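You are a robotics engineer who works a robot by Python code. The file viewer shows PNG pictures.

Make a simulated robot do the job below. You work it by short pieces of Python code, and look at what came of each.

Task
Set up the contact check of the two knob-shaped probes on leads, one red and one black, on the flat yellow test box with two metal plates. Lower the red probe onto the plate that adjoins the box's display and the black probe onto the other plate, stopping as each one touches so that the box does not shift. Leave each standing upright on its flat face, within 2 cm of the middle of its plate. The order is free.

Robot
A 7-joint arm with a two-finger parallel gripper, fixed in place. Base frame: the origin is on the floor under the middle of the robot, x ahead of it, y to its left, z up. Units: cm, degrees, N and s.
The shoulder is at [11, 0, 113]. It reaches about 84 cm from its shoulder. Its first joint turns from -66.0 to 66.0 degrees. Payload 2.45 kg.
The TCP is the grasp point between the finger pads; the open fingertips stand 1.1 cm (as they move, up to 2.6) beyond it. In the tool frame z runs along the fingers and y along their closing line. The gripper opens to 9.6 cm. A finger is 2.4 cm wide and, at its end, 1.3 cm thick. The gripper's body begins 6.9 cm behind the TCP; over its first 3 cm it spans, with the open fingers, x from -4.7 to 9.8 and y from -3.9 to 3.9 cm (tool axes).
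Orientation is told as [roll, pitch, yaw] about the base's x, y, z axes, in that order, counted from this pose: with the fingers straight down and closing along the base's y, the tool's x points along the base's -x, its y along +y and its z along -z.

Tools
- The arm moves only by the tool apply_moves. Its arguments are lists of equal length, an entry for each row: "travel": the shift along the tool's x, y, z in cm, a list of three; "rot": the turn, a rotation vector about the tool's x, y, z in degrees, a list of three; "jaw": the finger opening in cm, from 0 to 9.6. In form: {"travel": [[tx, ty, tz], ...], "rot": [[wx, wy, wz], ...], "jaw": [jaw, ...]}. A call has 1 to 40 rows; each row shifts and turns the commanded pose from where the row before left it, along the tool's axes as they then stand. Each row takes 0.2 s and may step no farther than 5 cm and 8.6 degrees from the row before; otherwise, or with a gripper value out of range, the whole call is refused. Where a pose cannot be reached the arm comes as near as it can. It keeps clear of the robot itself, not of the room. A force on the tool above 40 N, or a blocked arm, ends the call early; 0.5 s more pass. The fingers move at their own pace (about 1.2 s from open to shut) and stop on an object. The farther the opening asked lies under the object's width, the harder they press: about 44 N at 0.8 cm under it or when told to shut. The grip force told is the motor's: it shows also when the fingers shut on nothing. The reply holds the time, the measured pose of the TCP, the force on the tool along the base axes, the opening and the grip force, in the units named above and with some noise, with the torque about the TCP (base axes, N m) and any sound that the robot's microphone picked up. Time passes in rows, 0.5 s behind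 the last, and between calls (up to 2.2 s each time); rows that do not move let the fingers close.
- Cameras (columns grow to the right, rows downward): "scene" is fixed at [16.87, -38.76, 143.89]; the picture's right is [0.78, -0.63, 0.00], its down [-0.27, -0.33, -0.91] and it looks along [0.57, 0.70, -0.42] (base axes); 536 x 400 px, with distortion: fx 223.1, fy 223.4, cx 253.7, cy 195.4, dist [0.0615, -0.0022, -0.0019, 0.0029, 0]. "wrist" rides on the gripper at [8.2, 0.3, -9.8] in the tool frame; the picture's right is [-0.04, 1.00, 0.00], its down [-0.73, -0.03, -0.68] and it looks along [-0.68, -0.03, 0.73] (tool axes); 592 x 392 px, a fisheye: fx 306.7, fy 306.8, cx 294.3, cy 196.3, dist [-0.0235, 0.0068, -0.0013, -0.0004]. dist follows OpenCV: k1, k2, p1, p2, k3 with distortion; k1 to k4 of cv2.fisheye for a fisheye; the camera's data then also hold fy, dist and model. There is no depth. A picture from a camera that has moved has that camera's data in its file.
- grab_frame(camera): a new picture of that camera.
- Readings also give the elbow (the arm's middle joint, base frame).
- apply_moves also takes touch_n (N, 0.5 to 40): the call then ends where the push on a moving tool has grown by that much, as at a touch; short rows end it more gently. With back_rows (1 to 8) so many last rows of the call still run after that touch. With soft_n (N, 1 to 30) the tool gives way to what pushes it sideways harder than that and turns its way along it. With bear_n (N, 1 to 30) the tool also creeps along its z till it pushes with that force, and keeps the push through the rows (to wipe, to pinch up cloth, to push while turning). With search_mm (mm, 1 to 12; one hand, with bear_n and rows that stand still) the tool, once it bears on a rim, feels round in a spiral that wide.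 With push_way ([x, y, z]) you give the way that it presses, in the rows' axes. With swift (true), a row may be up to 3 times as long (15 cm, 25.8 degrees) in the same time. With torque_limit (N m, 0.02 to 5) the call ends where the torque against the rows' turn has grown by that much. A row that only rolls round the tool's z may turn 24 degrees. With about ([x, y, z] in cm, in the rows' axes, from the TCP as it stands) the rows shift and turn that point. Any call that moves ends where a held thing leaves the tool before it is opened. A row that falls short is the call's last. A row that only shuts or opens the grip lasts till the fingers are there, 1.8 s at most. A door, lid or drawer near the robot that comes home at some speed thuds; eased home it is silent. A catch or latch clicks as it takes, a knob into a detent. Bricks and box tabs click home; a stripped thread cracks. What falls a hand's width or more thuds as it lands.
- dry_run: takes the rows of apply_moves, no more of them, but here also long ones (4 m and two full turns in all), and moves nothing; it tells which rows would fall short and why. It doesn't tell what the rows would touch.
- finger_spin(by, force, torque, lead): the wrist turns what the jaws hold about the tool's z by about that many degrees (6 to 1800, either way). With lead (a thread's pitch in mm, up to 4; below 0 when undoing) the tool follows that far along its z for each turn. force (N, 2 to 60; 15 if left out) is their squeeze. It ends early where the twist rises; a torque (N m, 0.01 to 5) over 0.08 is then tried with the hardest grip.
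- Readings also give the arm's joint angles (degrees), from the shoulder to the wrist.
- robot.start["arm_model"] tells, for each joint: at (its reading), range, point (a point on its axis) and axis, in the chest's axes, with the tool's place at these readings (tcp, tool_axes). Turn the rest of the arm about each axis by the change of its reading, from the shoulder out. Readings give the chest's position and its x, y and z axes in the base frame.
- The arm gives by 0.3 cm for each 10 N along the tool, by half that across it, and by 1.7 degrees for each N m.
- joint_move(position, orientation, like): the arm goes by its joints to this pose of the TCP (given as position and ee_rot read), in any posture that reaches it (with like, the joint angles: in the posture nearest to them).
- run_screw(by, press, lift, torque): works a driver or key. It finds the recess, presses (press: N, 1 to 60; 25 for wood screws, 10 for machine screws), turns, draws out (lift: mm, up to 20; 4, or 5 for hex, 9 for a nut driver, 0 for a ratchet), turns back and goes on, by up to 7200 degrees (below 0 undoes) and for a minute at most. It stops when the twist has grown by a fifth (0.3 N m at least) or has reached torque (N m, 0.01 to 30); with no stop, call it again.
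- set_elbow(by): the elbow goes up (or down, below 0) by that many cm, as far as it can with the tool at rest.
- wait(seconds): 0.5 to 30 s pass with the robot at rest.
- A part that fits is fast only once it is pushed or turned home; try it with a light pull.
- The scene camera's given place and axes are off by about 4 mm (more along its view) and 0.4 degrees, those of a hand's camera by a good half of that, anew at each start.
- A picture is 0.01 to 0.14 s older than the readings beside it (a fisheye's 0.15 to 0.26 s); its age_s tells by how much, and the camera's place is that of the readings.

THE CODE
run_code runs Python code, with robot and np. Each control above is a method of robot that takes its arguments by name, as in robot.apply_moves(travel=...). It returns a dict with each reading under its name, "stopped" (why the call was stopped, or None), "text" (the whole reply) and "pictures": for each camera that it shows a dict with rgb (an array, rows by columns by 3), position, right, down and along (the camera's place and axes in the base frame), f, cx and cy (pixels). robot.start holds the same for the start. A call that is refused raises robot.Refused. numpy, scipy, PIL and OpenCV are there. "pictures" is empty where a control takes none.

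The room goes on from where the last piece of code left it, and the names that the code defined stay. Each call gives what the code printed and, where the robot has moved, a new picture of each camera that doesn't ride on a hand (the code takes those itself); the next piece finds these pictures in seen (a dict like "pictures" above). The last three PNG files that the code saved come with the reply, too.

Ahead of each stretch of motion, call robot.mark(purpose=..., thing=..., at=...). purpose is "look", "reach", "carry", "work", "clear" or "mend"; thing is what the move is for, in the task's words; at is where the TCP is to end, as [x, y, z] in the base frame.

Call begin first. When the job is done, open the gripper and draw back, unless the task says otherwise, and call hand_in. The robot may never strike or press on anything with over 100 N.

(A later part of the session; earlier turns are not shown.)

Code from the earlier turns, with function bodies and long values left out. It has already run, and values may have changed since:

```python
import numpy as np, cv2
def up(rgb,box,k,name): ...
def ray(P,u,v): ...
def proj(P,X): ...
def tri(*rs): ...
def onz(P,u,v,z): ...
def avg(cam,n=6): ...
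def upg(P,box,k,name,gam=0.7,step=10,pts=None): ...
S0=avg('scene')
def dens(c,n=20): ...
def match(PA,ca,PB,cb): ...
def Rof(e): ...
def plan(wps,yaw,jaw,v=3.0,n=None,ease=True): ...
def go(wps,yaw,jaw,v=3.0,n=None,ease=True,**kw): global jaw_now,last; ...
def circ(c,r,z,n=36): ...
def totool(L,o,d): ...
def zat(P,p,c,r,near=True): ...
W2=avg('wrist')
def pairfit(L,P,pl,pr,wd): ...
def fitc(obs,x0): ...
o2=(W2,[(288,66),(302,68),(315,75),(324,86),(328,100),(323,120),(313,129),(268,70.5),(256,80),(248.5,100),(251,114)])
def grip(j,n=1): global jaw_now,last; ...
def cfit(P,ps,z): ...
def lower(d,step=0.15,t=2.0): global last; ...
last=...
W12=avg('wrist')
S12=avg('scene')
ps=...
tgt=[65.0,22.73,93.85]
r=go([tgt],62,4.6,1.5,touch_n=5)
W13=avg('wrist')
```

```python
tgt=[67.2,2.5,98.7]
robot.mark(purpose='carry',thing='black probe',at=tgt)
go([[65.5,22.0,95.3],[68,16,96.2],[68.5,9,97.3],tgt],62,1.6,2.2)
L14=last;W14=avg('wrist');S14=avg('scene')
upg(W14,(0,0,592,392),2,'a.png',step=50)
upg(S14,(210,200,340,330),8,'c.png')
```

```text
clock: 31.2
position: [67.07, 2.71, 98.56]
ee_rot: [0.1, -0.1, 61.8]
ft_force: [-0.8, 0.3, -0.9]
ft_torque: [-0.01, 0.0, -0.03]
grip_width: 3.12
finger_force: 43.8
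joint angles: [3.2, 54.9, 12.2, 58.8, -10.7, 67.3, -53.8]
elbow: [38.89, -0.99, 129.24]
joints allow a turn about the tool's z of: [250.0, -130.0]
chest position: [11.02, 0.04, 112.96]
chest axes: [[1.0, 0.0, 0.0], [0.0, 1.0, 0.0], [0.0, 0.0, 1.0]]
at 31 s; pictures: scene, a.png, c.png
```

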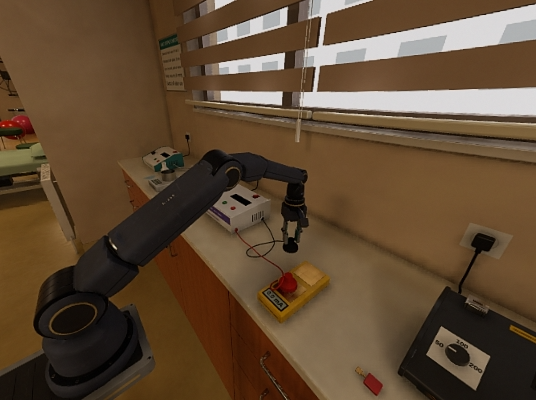

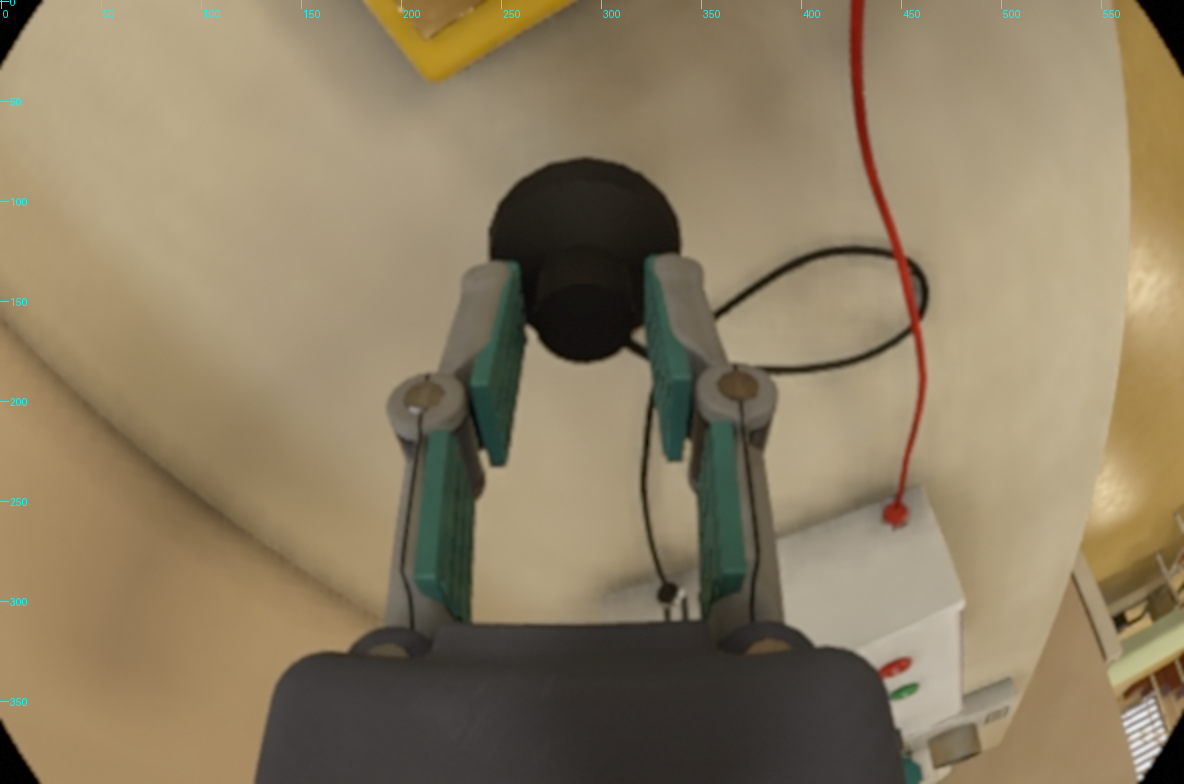

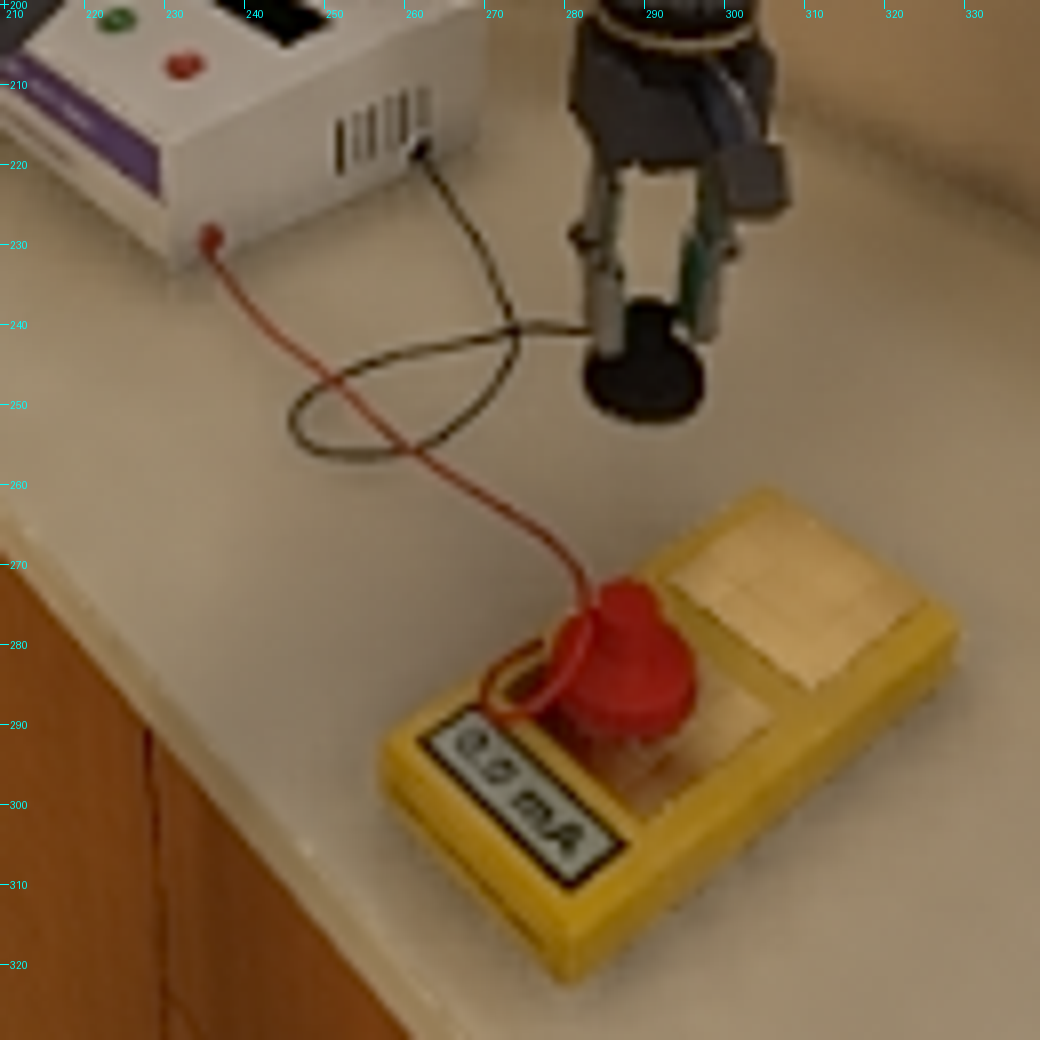

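```python
robot.mark(purpose='carry',thing='black probe',at=[64.4,-7.8,97.0])
r=go([[65.3,-4.5,98.6],[64.35,-7.7,97.9]],62,1.6,1.5,touch_n=4)
if not r['stopped'] and abs(last['grip_width']-3.12)<0.15 and np.linalg.norm(last['ft_force'])<3: lower(1.5,0.125,2.0)
L15=last;W15=avg('wrist');S15=avg('scene')
upg(W15,(0,0,592,392),2,'a.png',step=50)
upg(S15,(210,200,340,330),8,'c.png')
```

```text
clock: 36.0
position: [64.55, -7.91, 98.01]
ee_rot: [0.1, -0.2, 62.2]
ft_force: [-0.7, 0.0, -0.2]
ft_torque: [0.02, 0.0, -0.02]
grip_width: 3.12
finger_force: 43.9
joint angles: [15.0, 50.9, 12.3, 68.1, -10.5, 62.1, -64.6]
elbow: [37.11, -6.28, 131.3]
joints allow a turn about the tool's z of: [270.0, -130.0]
chest position: [11.02, 0.04, 112.96]
chest axes: [[1.0, 0.0, 0.0], [0.0, 1.0, 0.0], [0.0, 0.0, 1.0]]
clock: 38.7
position: [64.39, -7.81, 97.03]
ee_rot: [0.0, -0.1, 62.2]
ft_force: [0.7, -0.5, -0.3]
ft_torque: [0.0, -0.01, 0.01]
grip_width: 3.12
finger_force: 43.8
joint angles: [14.9, 51.6, 12.1, 68.8, -10.7, 60.6, -64.3]
elbow: [37.13, -6.47, 131.04]
joints allow a turn about the tool's z of: [270.0, -130.0]
chest position: [11.02, 0.04, 112.96]
chest axes: [[1.0, 0.0, 0.0], [0.0, 1.0, 0.0], [0.0, 0.0, 1.0]]
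stopped in row 11: the force on the tool changed by as much as was asked; the commanded pose now lies on the row's line, as far along as the tool got
at 39 s; pictures: scene, a.png, c.png
```

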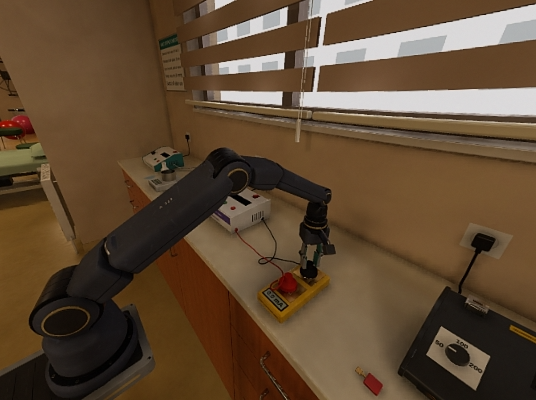

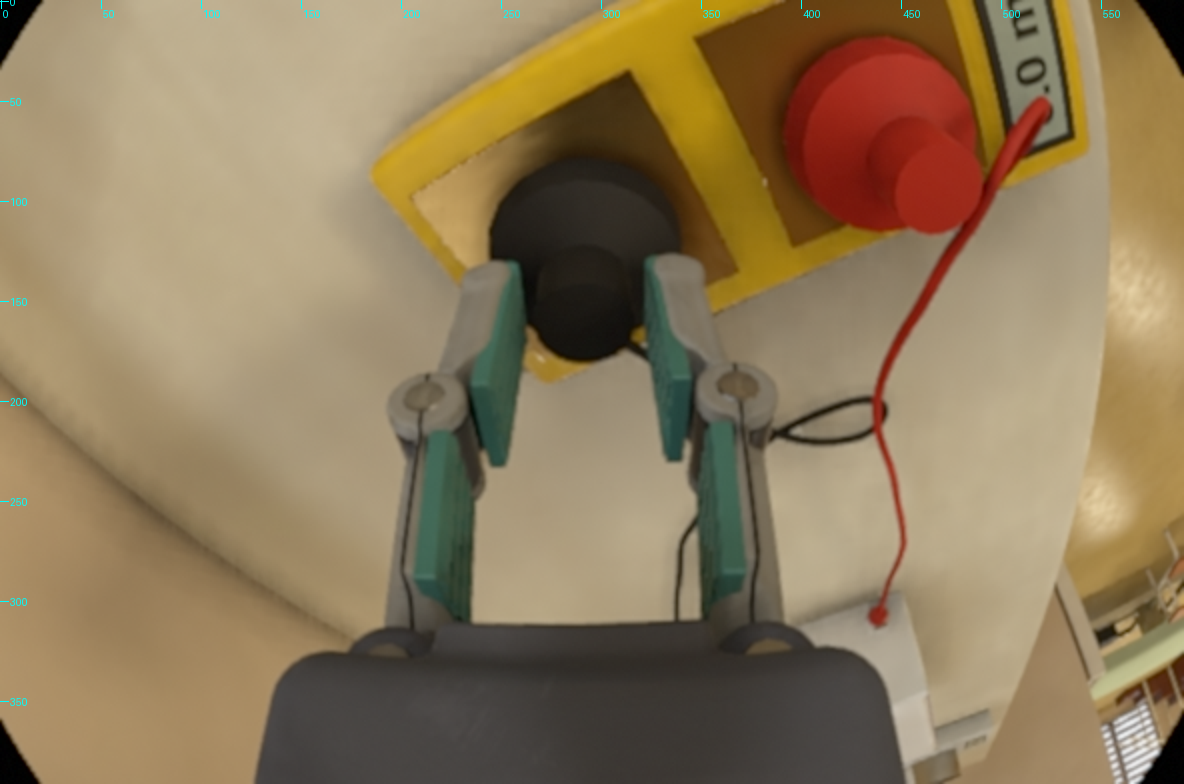

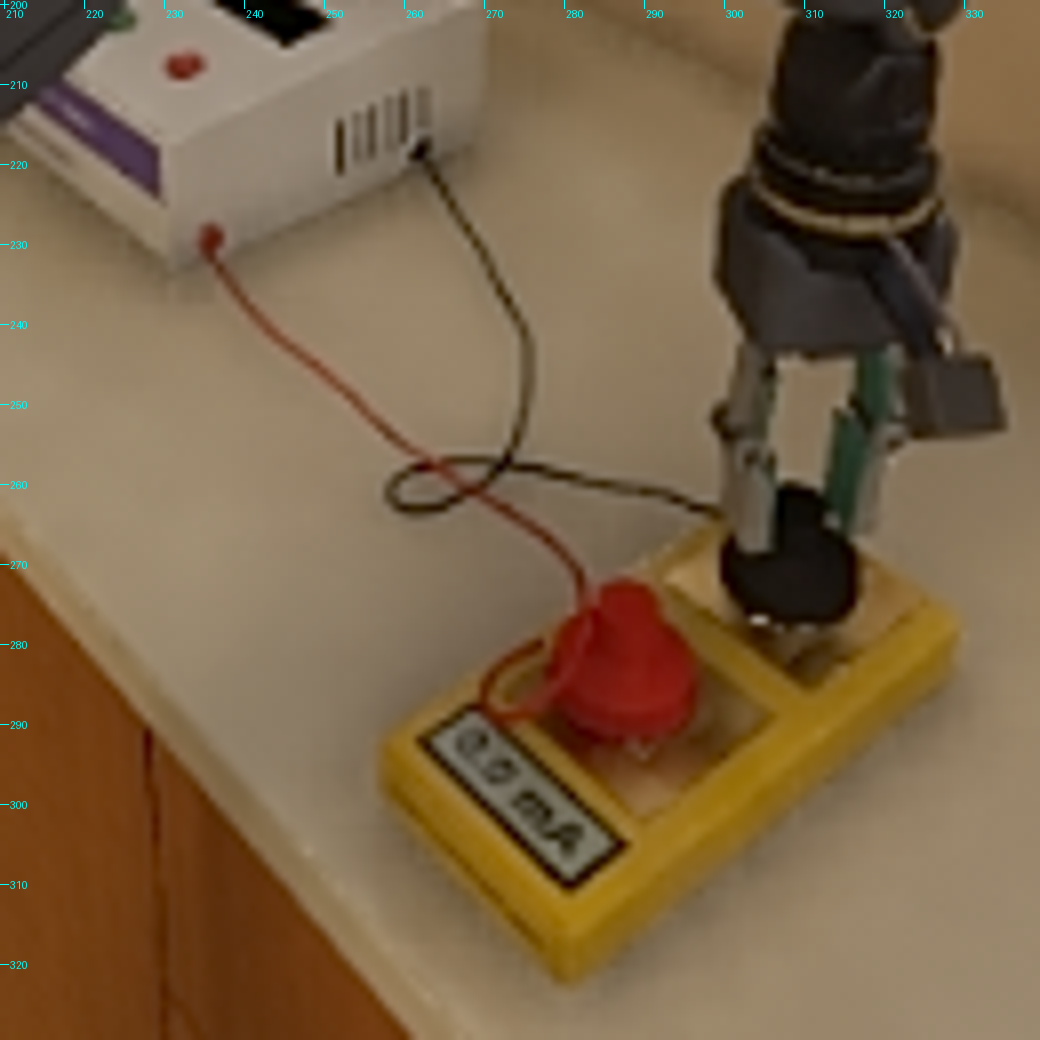

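```python
robot.mark(purpose='clear',thing='black probe',at=[64.4,-7.8,110.0])
dz=[0,0,0,.4,1.0,1.8,2.6,3.0,2.4,1.3,.5]
last=robot.apply_moves(travel=[[0,0,-z] for z in dz],rot=[[0,0,0]]*len(dz),jaw=[4.8,4.8,4.8,4.8,5.2,6,7,8,9,9.6,9.6]);jaw_now=9.6;print(last['text'])
L16=last;W16=avg('wrist');S16=avg('scene')
upg(W16,(200,0,500,150),4,'a.png',step=10)
upg(S16,(210,200,340,330),8,'c.png')
D=dict(S16);D['rgb']=np.clip(128+3*(S16['rgb']-S0['rgb']),0,255);upg(D,(185,170,340,330),5,'b.png',gam=1)
```

```text
clock: 41.7
position: [64.32, -7.57, 109.96]
ee_rot: [-0.3, -0.1, 62.3]
ft_force: [0.3, -0.1, -0.4]
ft_torque: [0.02, 0.03, 0.0]
grip_width: 9.52
finger_force: 0.0
joint angles: [14.7, 43.7, 13.2, 57.7, -9.2, 79.3, -65.6]
elbow: [34.72, -5.72, 134.34]
joints allow a turn about the tool's z of: [260.0, -120.0]
chest position: [11.02, 0.04, 112.96]
chest axes: [[1.0, 0.0, 0.0], [0.0, 1.0, 0.0], [0.0, 0.0, 1.0]]
at 42 s; pictures: scene, a.png, c.png, b.png
```

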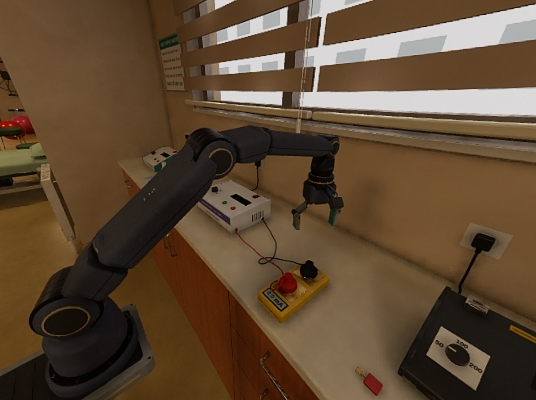

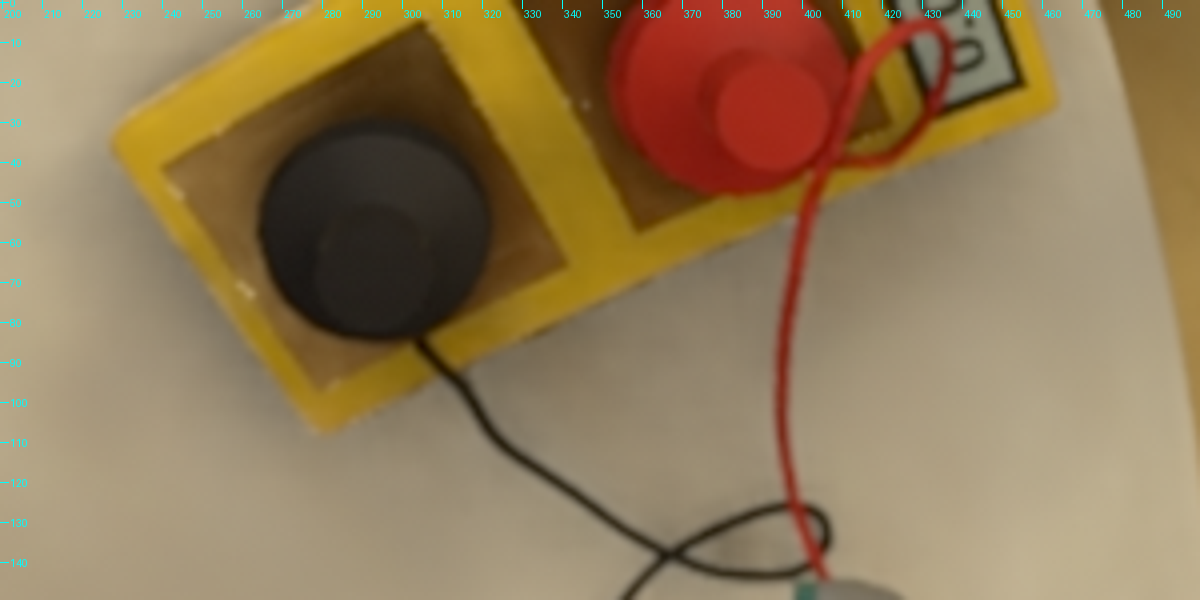

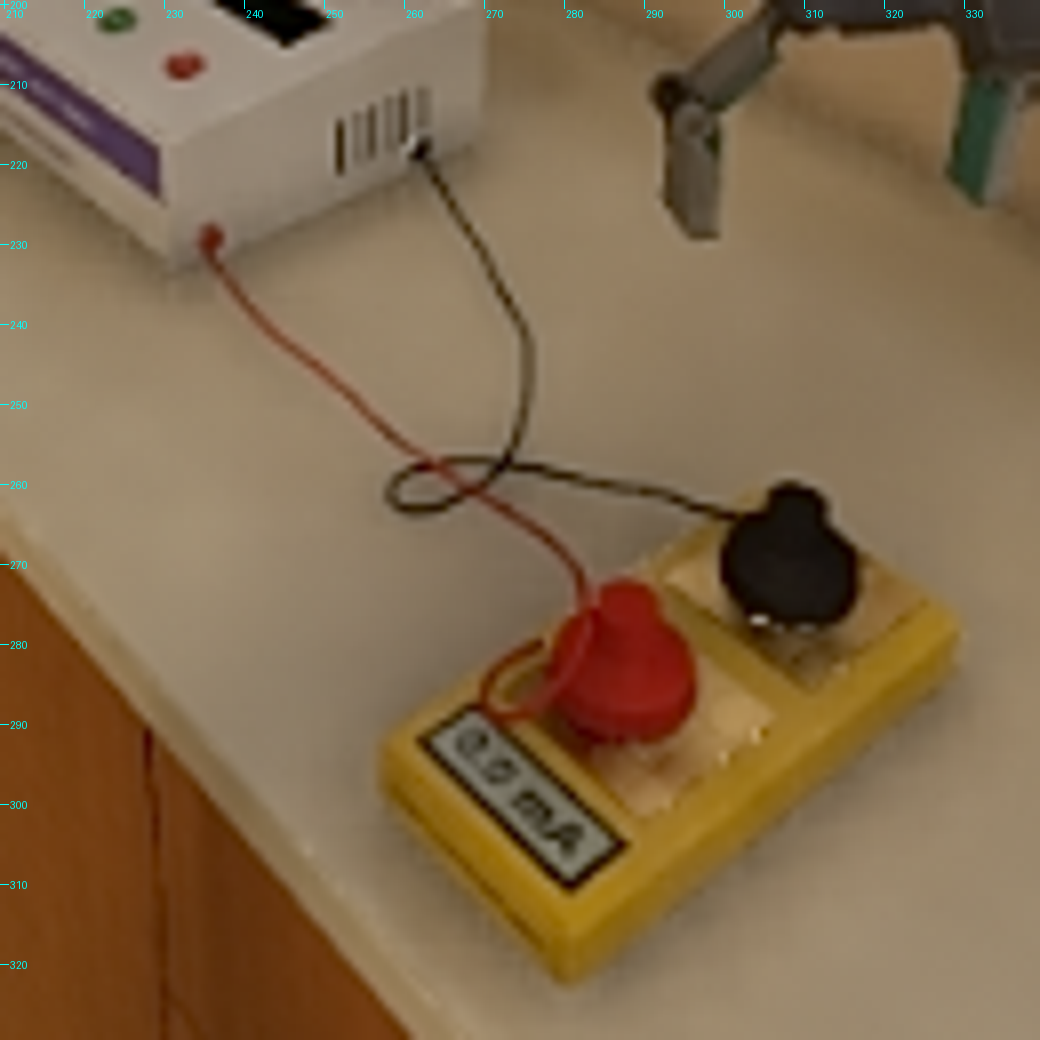

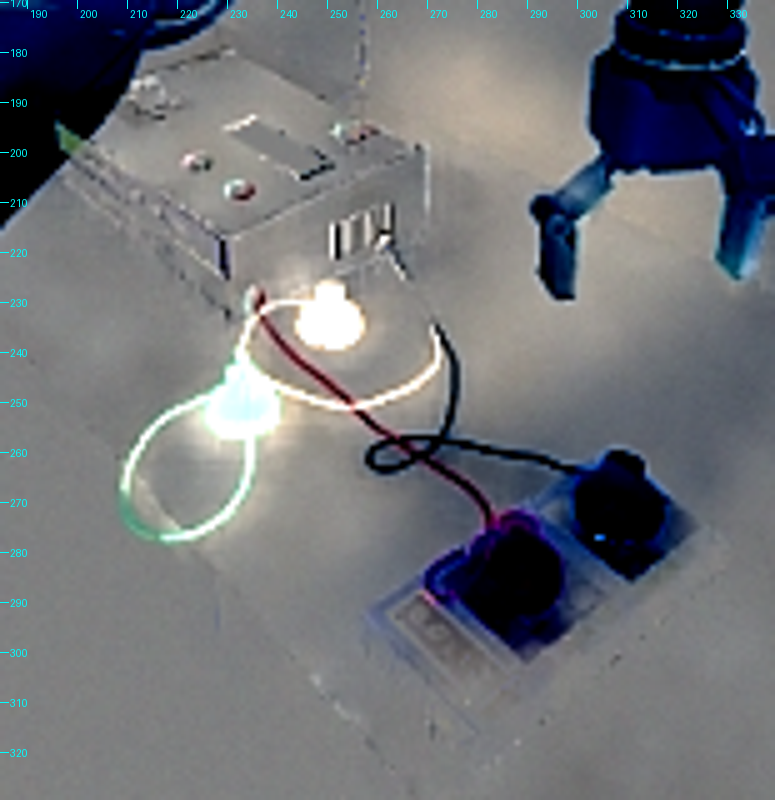

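```python
pb=np.mean([onz(W16,*p,91.2) for p in [(239.5,41),(306,5),(341.5,65),(279,98)]],0)
cb_=cfit(W16,[(293,32.5),(264,57),(322.5,57),(293,84.5),(272,77),(314,77)],92.6)
print('black',pb,cb_,np.linalg.norm(pb[:2]-cb_[:2]))
a,b,c=[onz(W15,*p,91.2) for p in [(347,19),(396,123),(368.5,135.5)]]
u=(b-a);side=np.linalg.norm(u);u/=side;nrm=np.array([-u[1],u[0],0]);pr=(a+b)/2+nrm*side/2
cr_=cfit(W15,[(445,26),(415,37),(401,68),(410,98),(435,114),(478,43),(487.5,68)],92.6)
print('red',pr,cr_,np.linalg.norm(pr[:2]-cr_[:2]))
```

```text
black [64.67571925 -7.837044   91.2       ] [64.66 -7.53  2.63] 0.3074461128021827
red [55.9318037  -8.07639744 91.2       ] [55.83 -7.25  2.56] 0.8326444173729451
at 42 s; pictures: none, as the robot has not moved
```

Request:
hand_in()

```text
Handed in.
```

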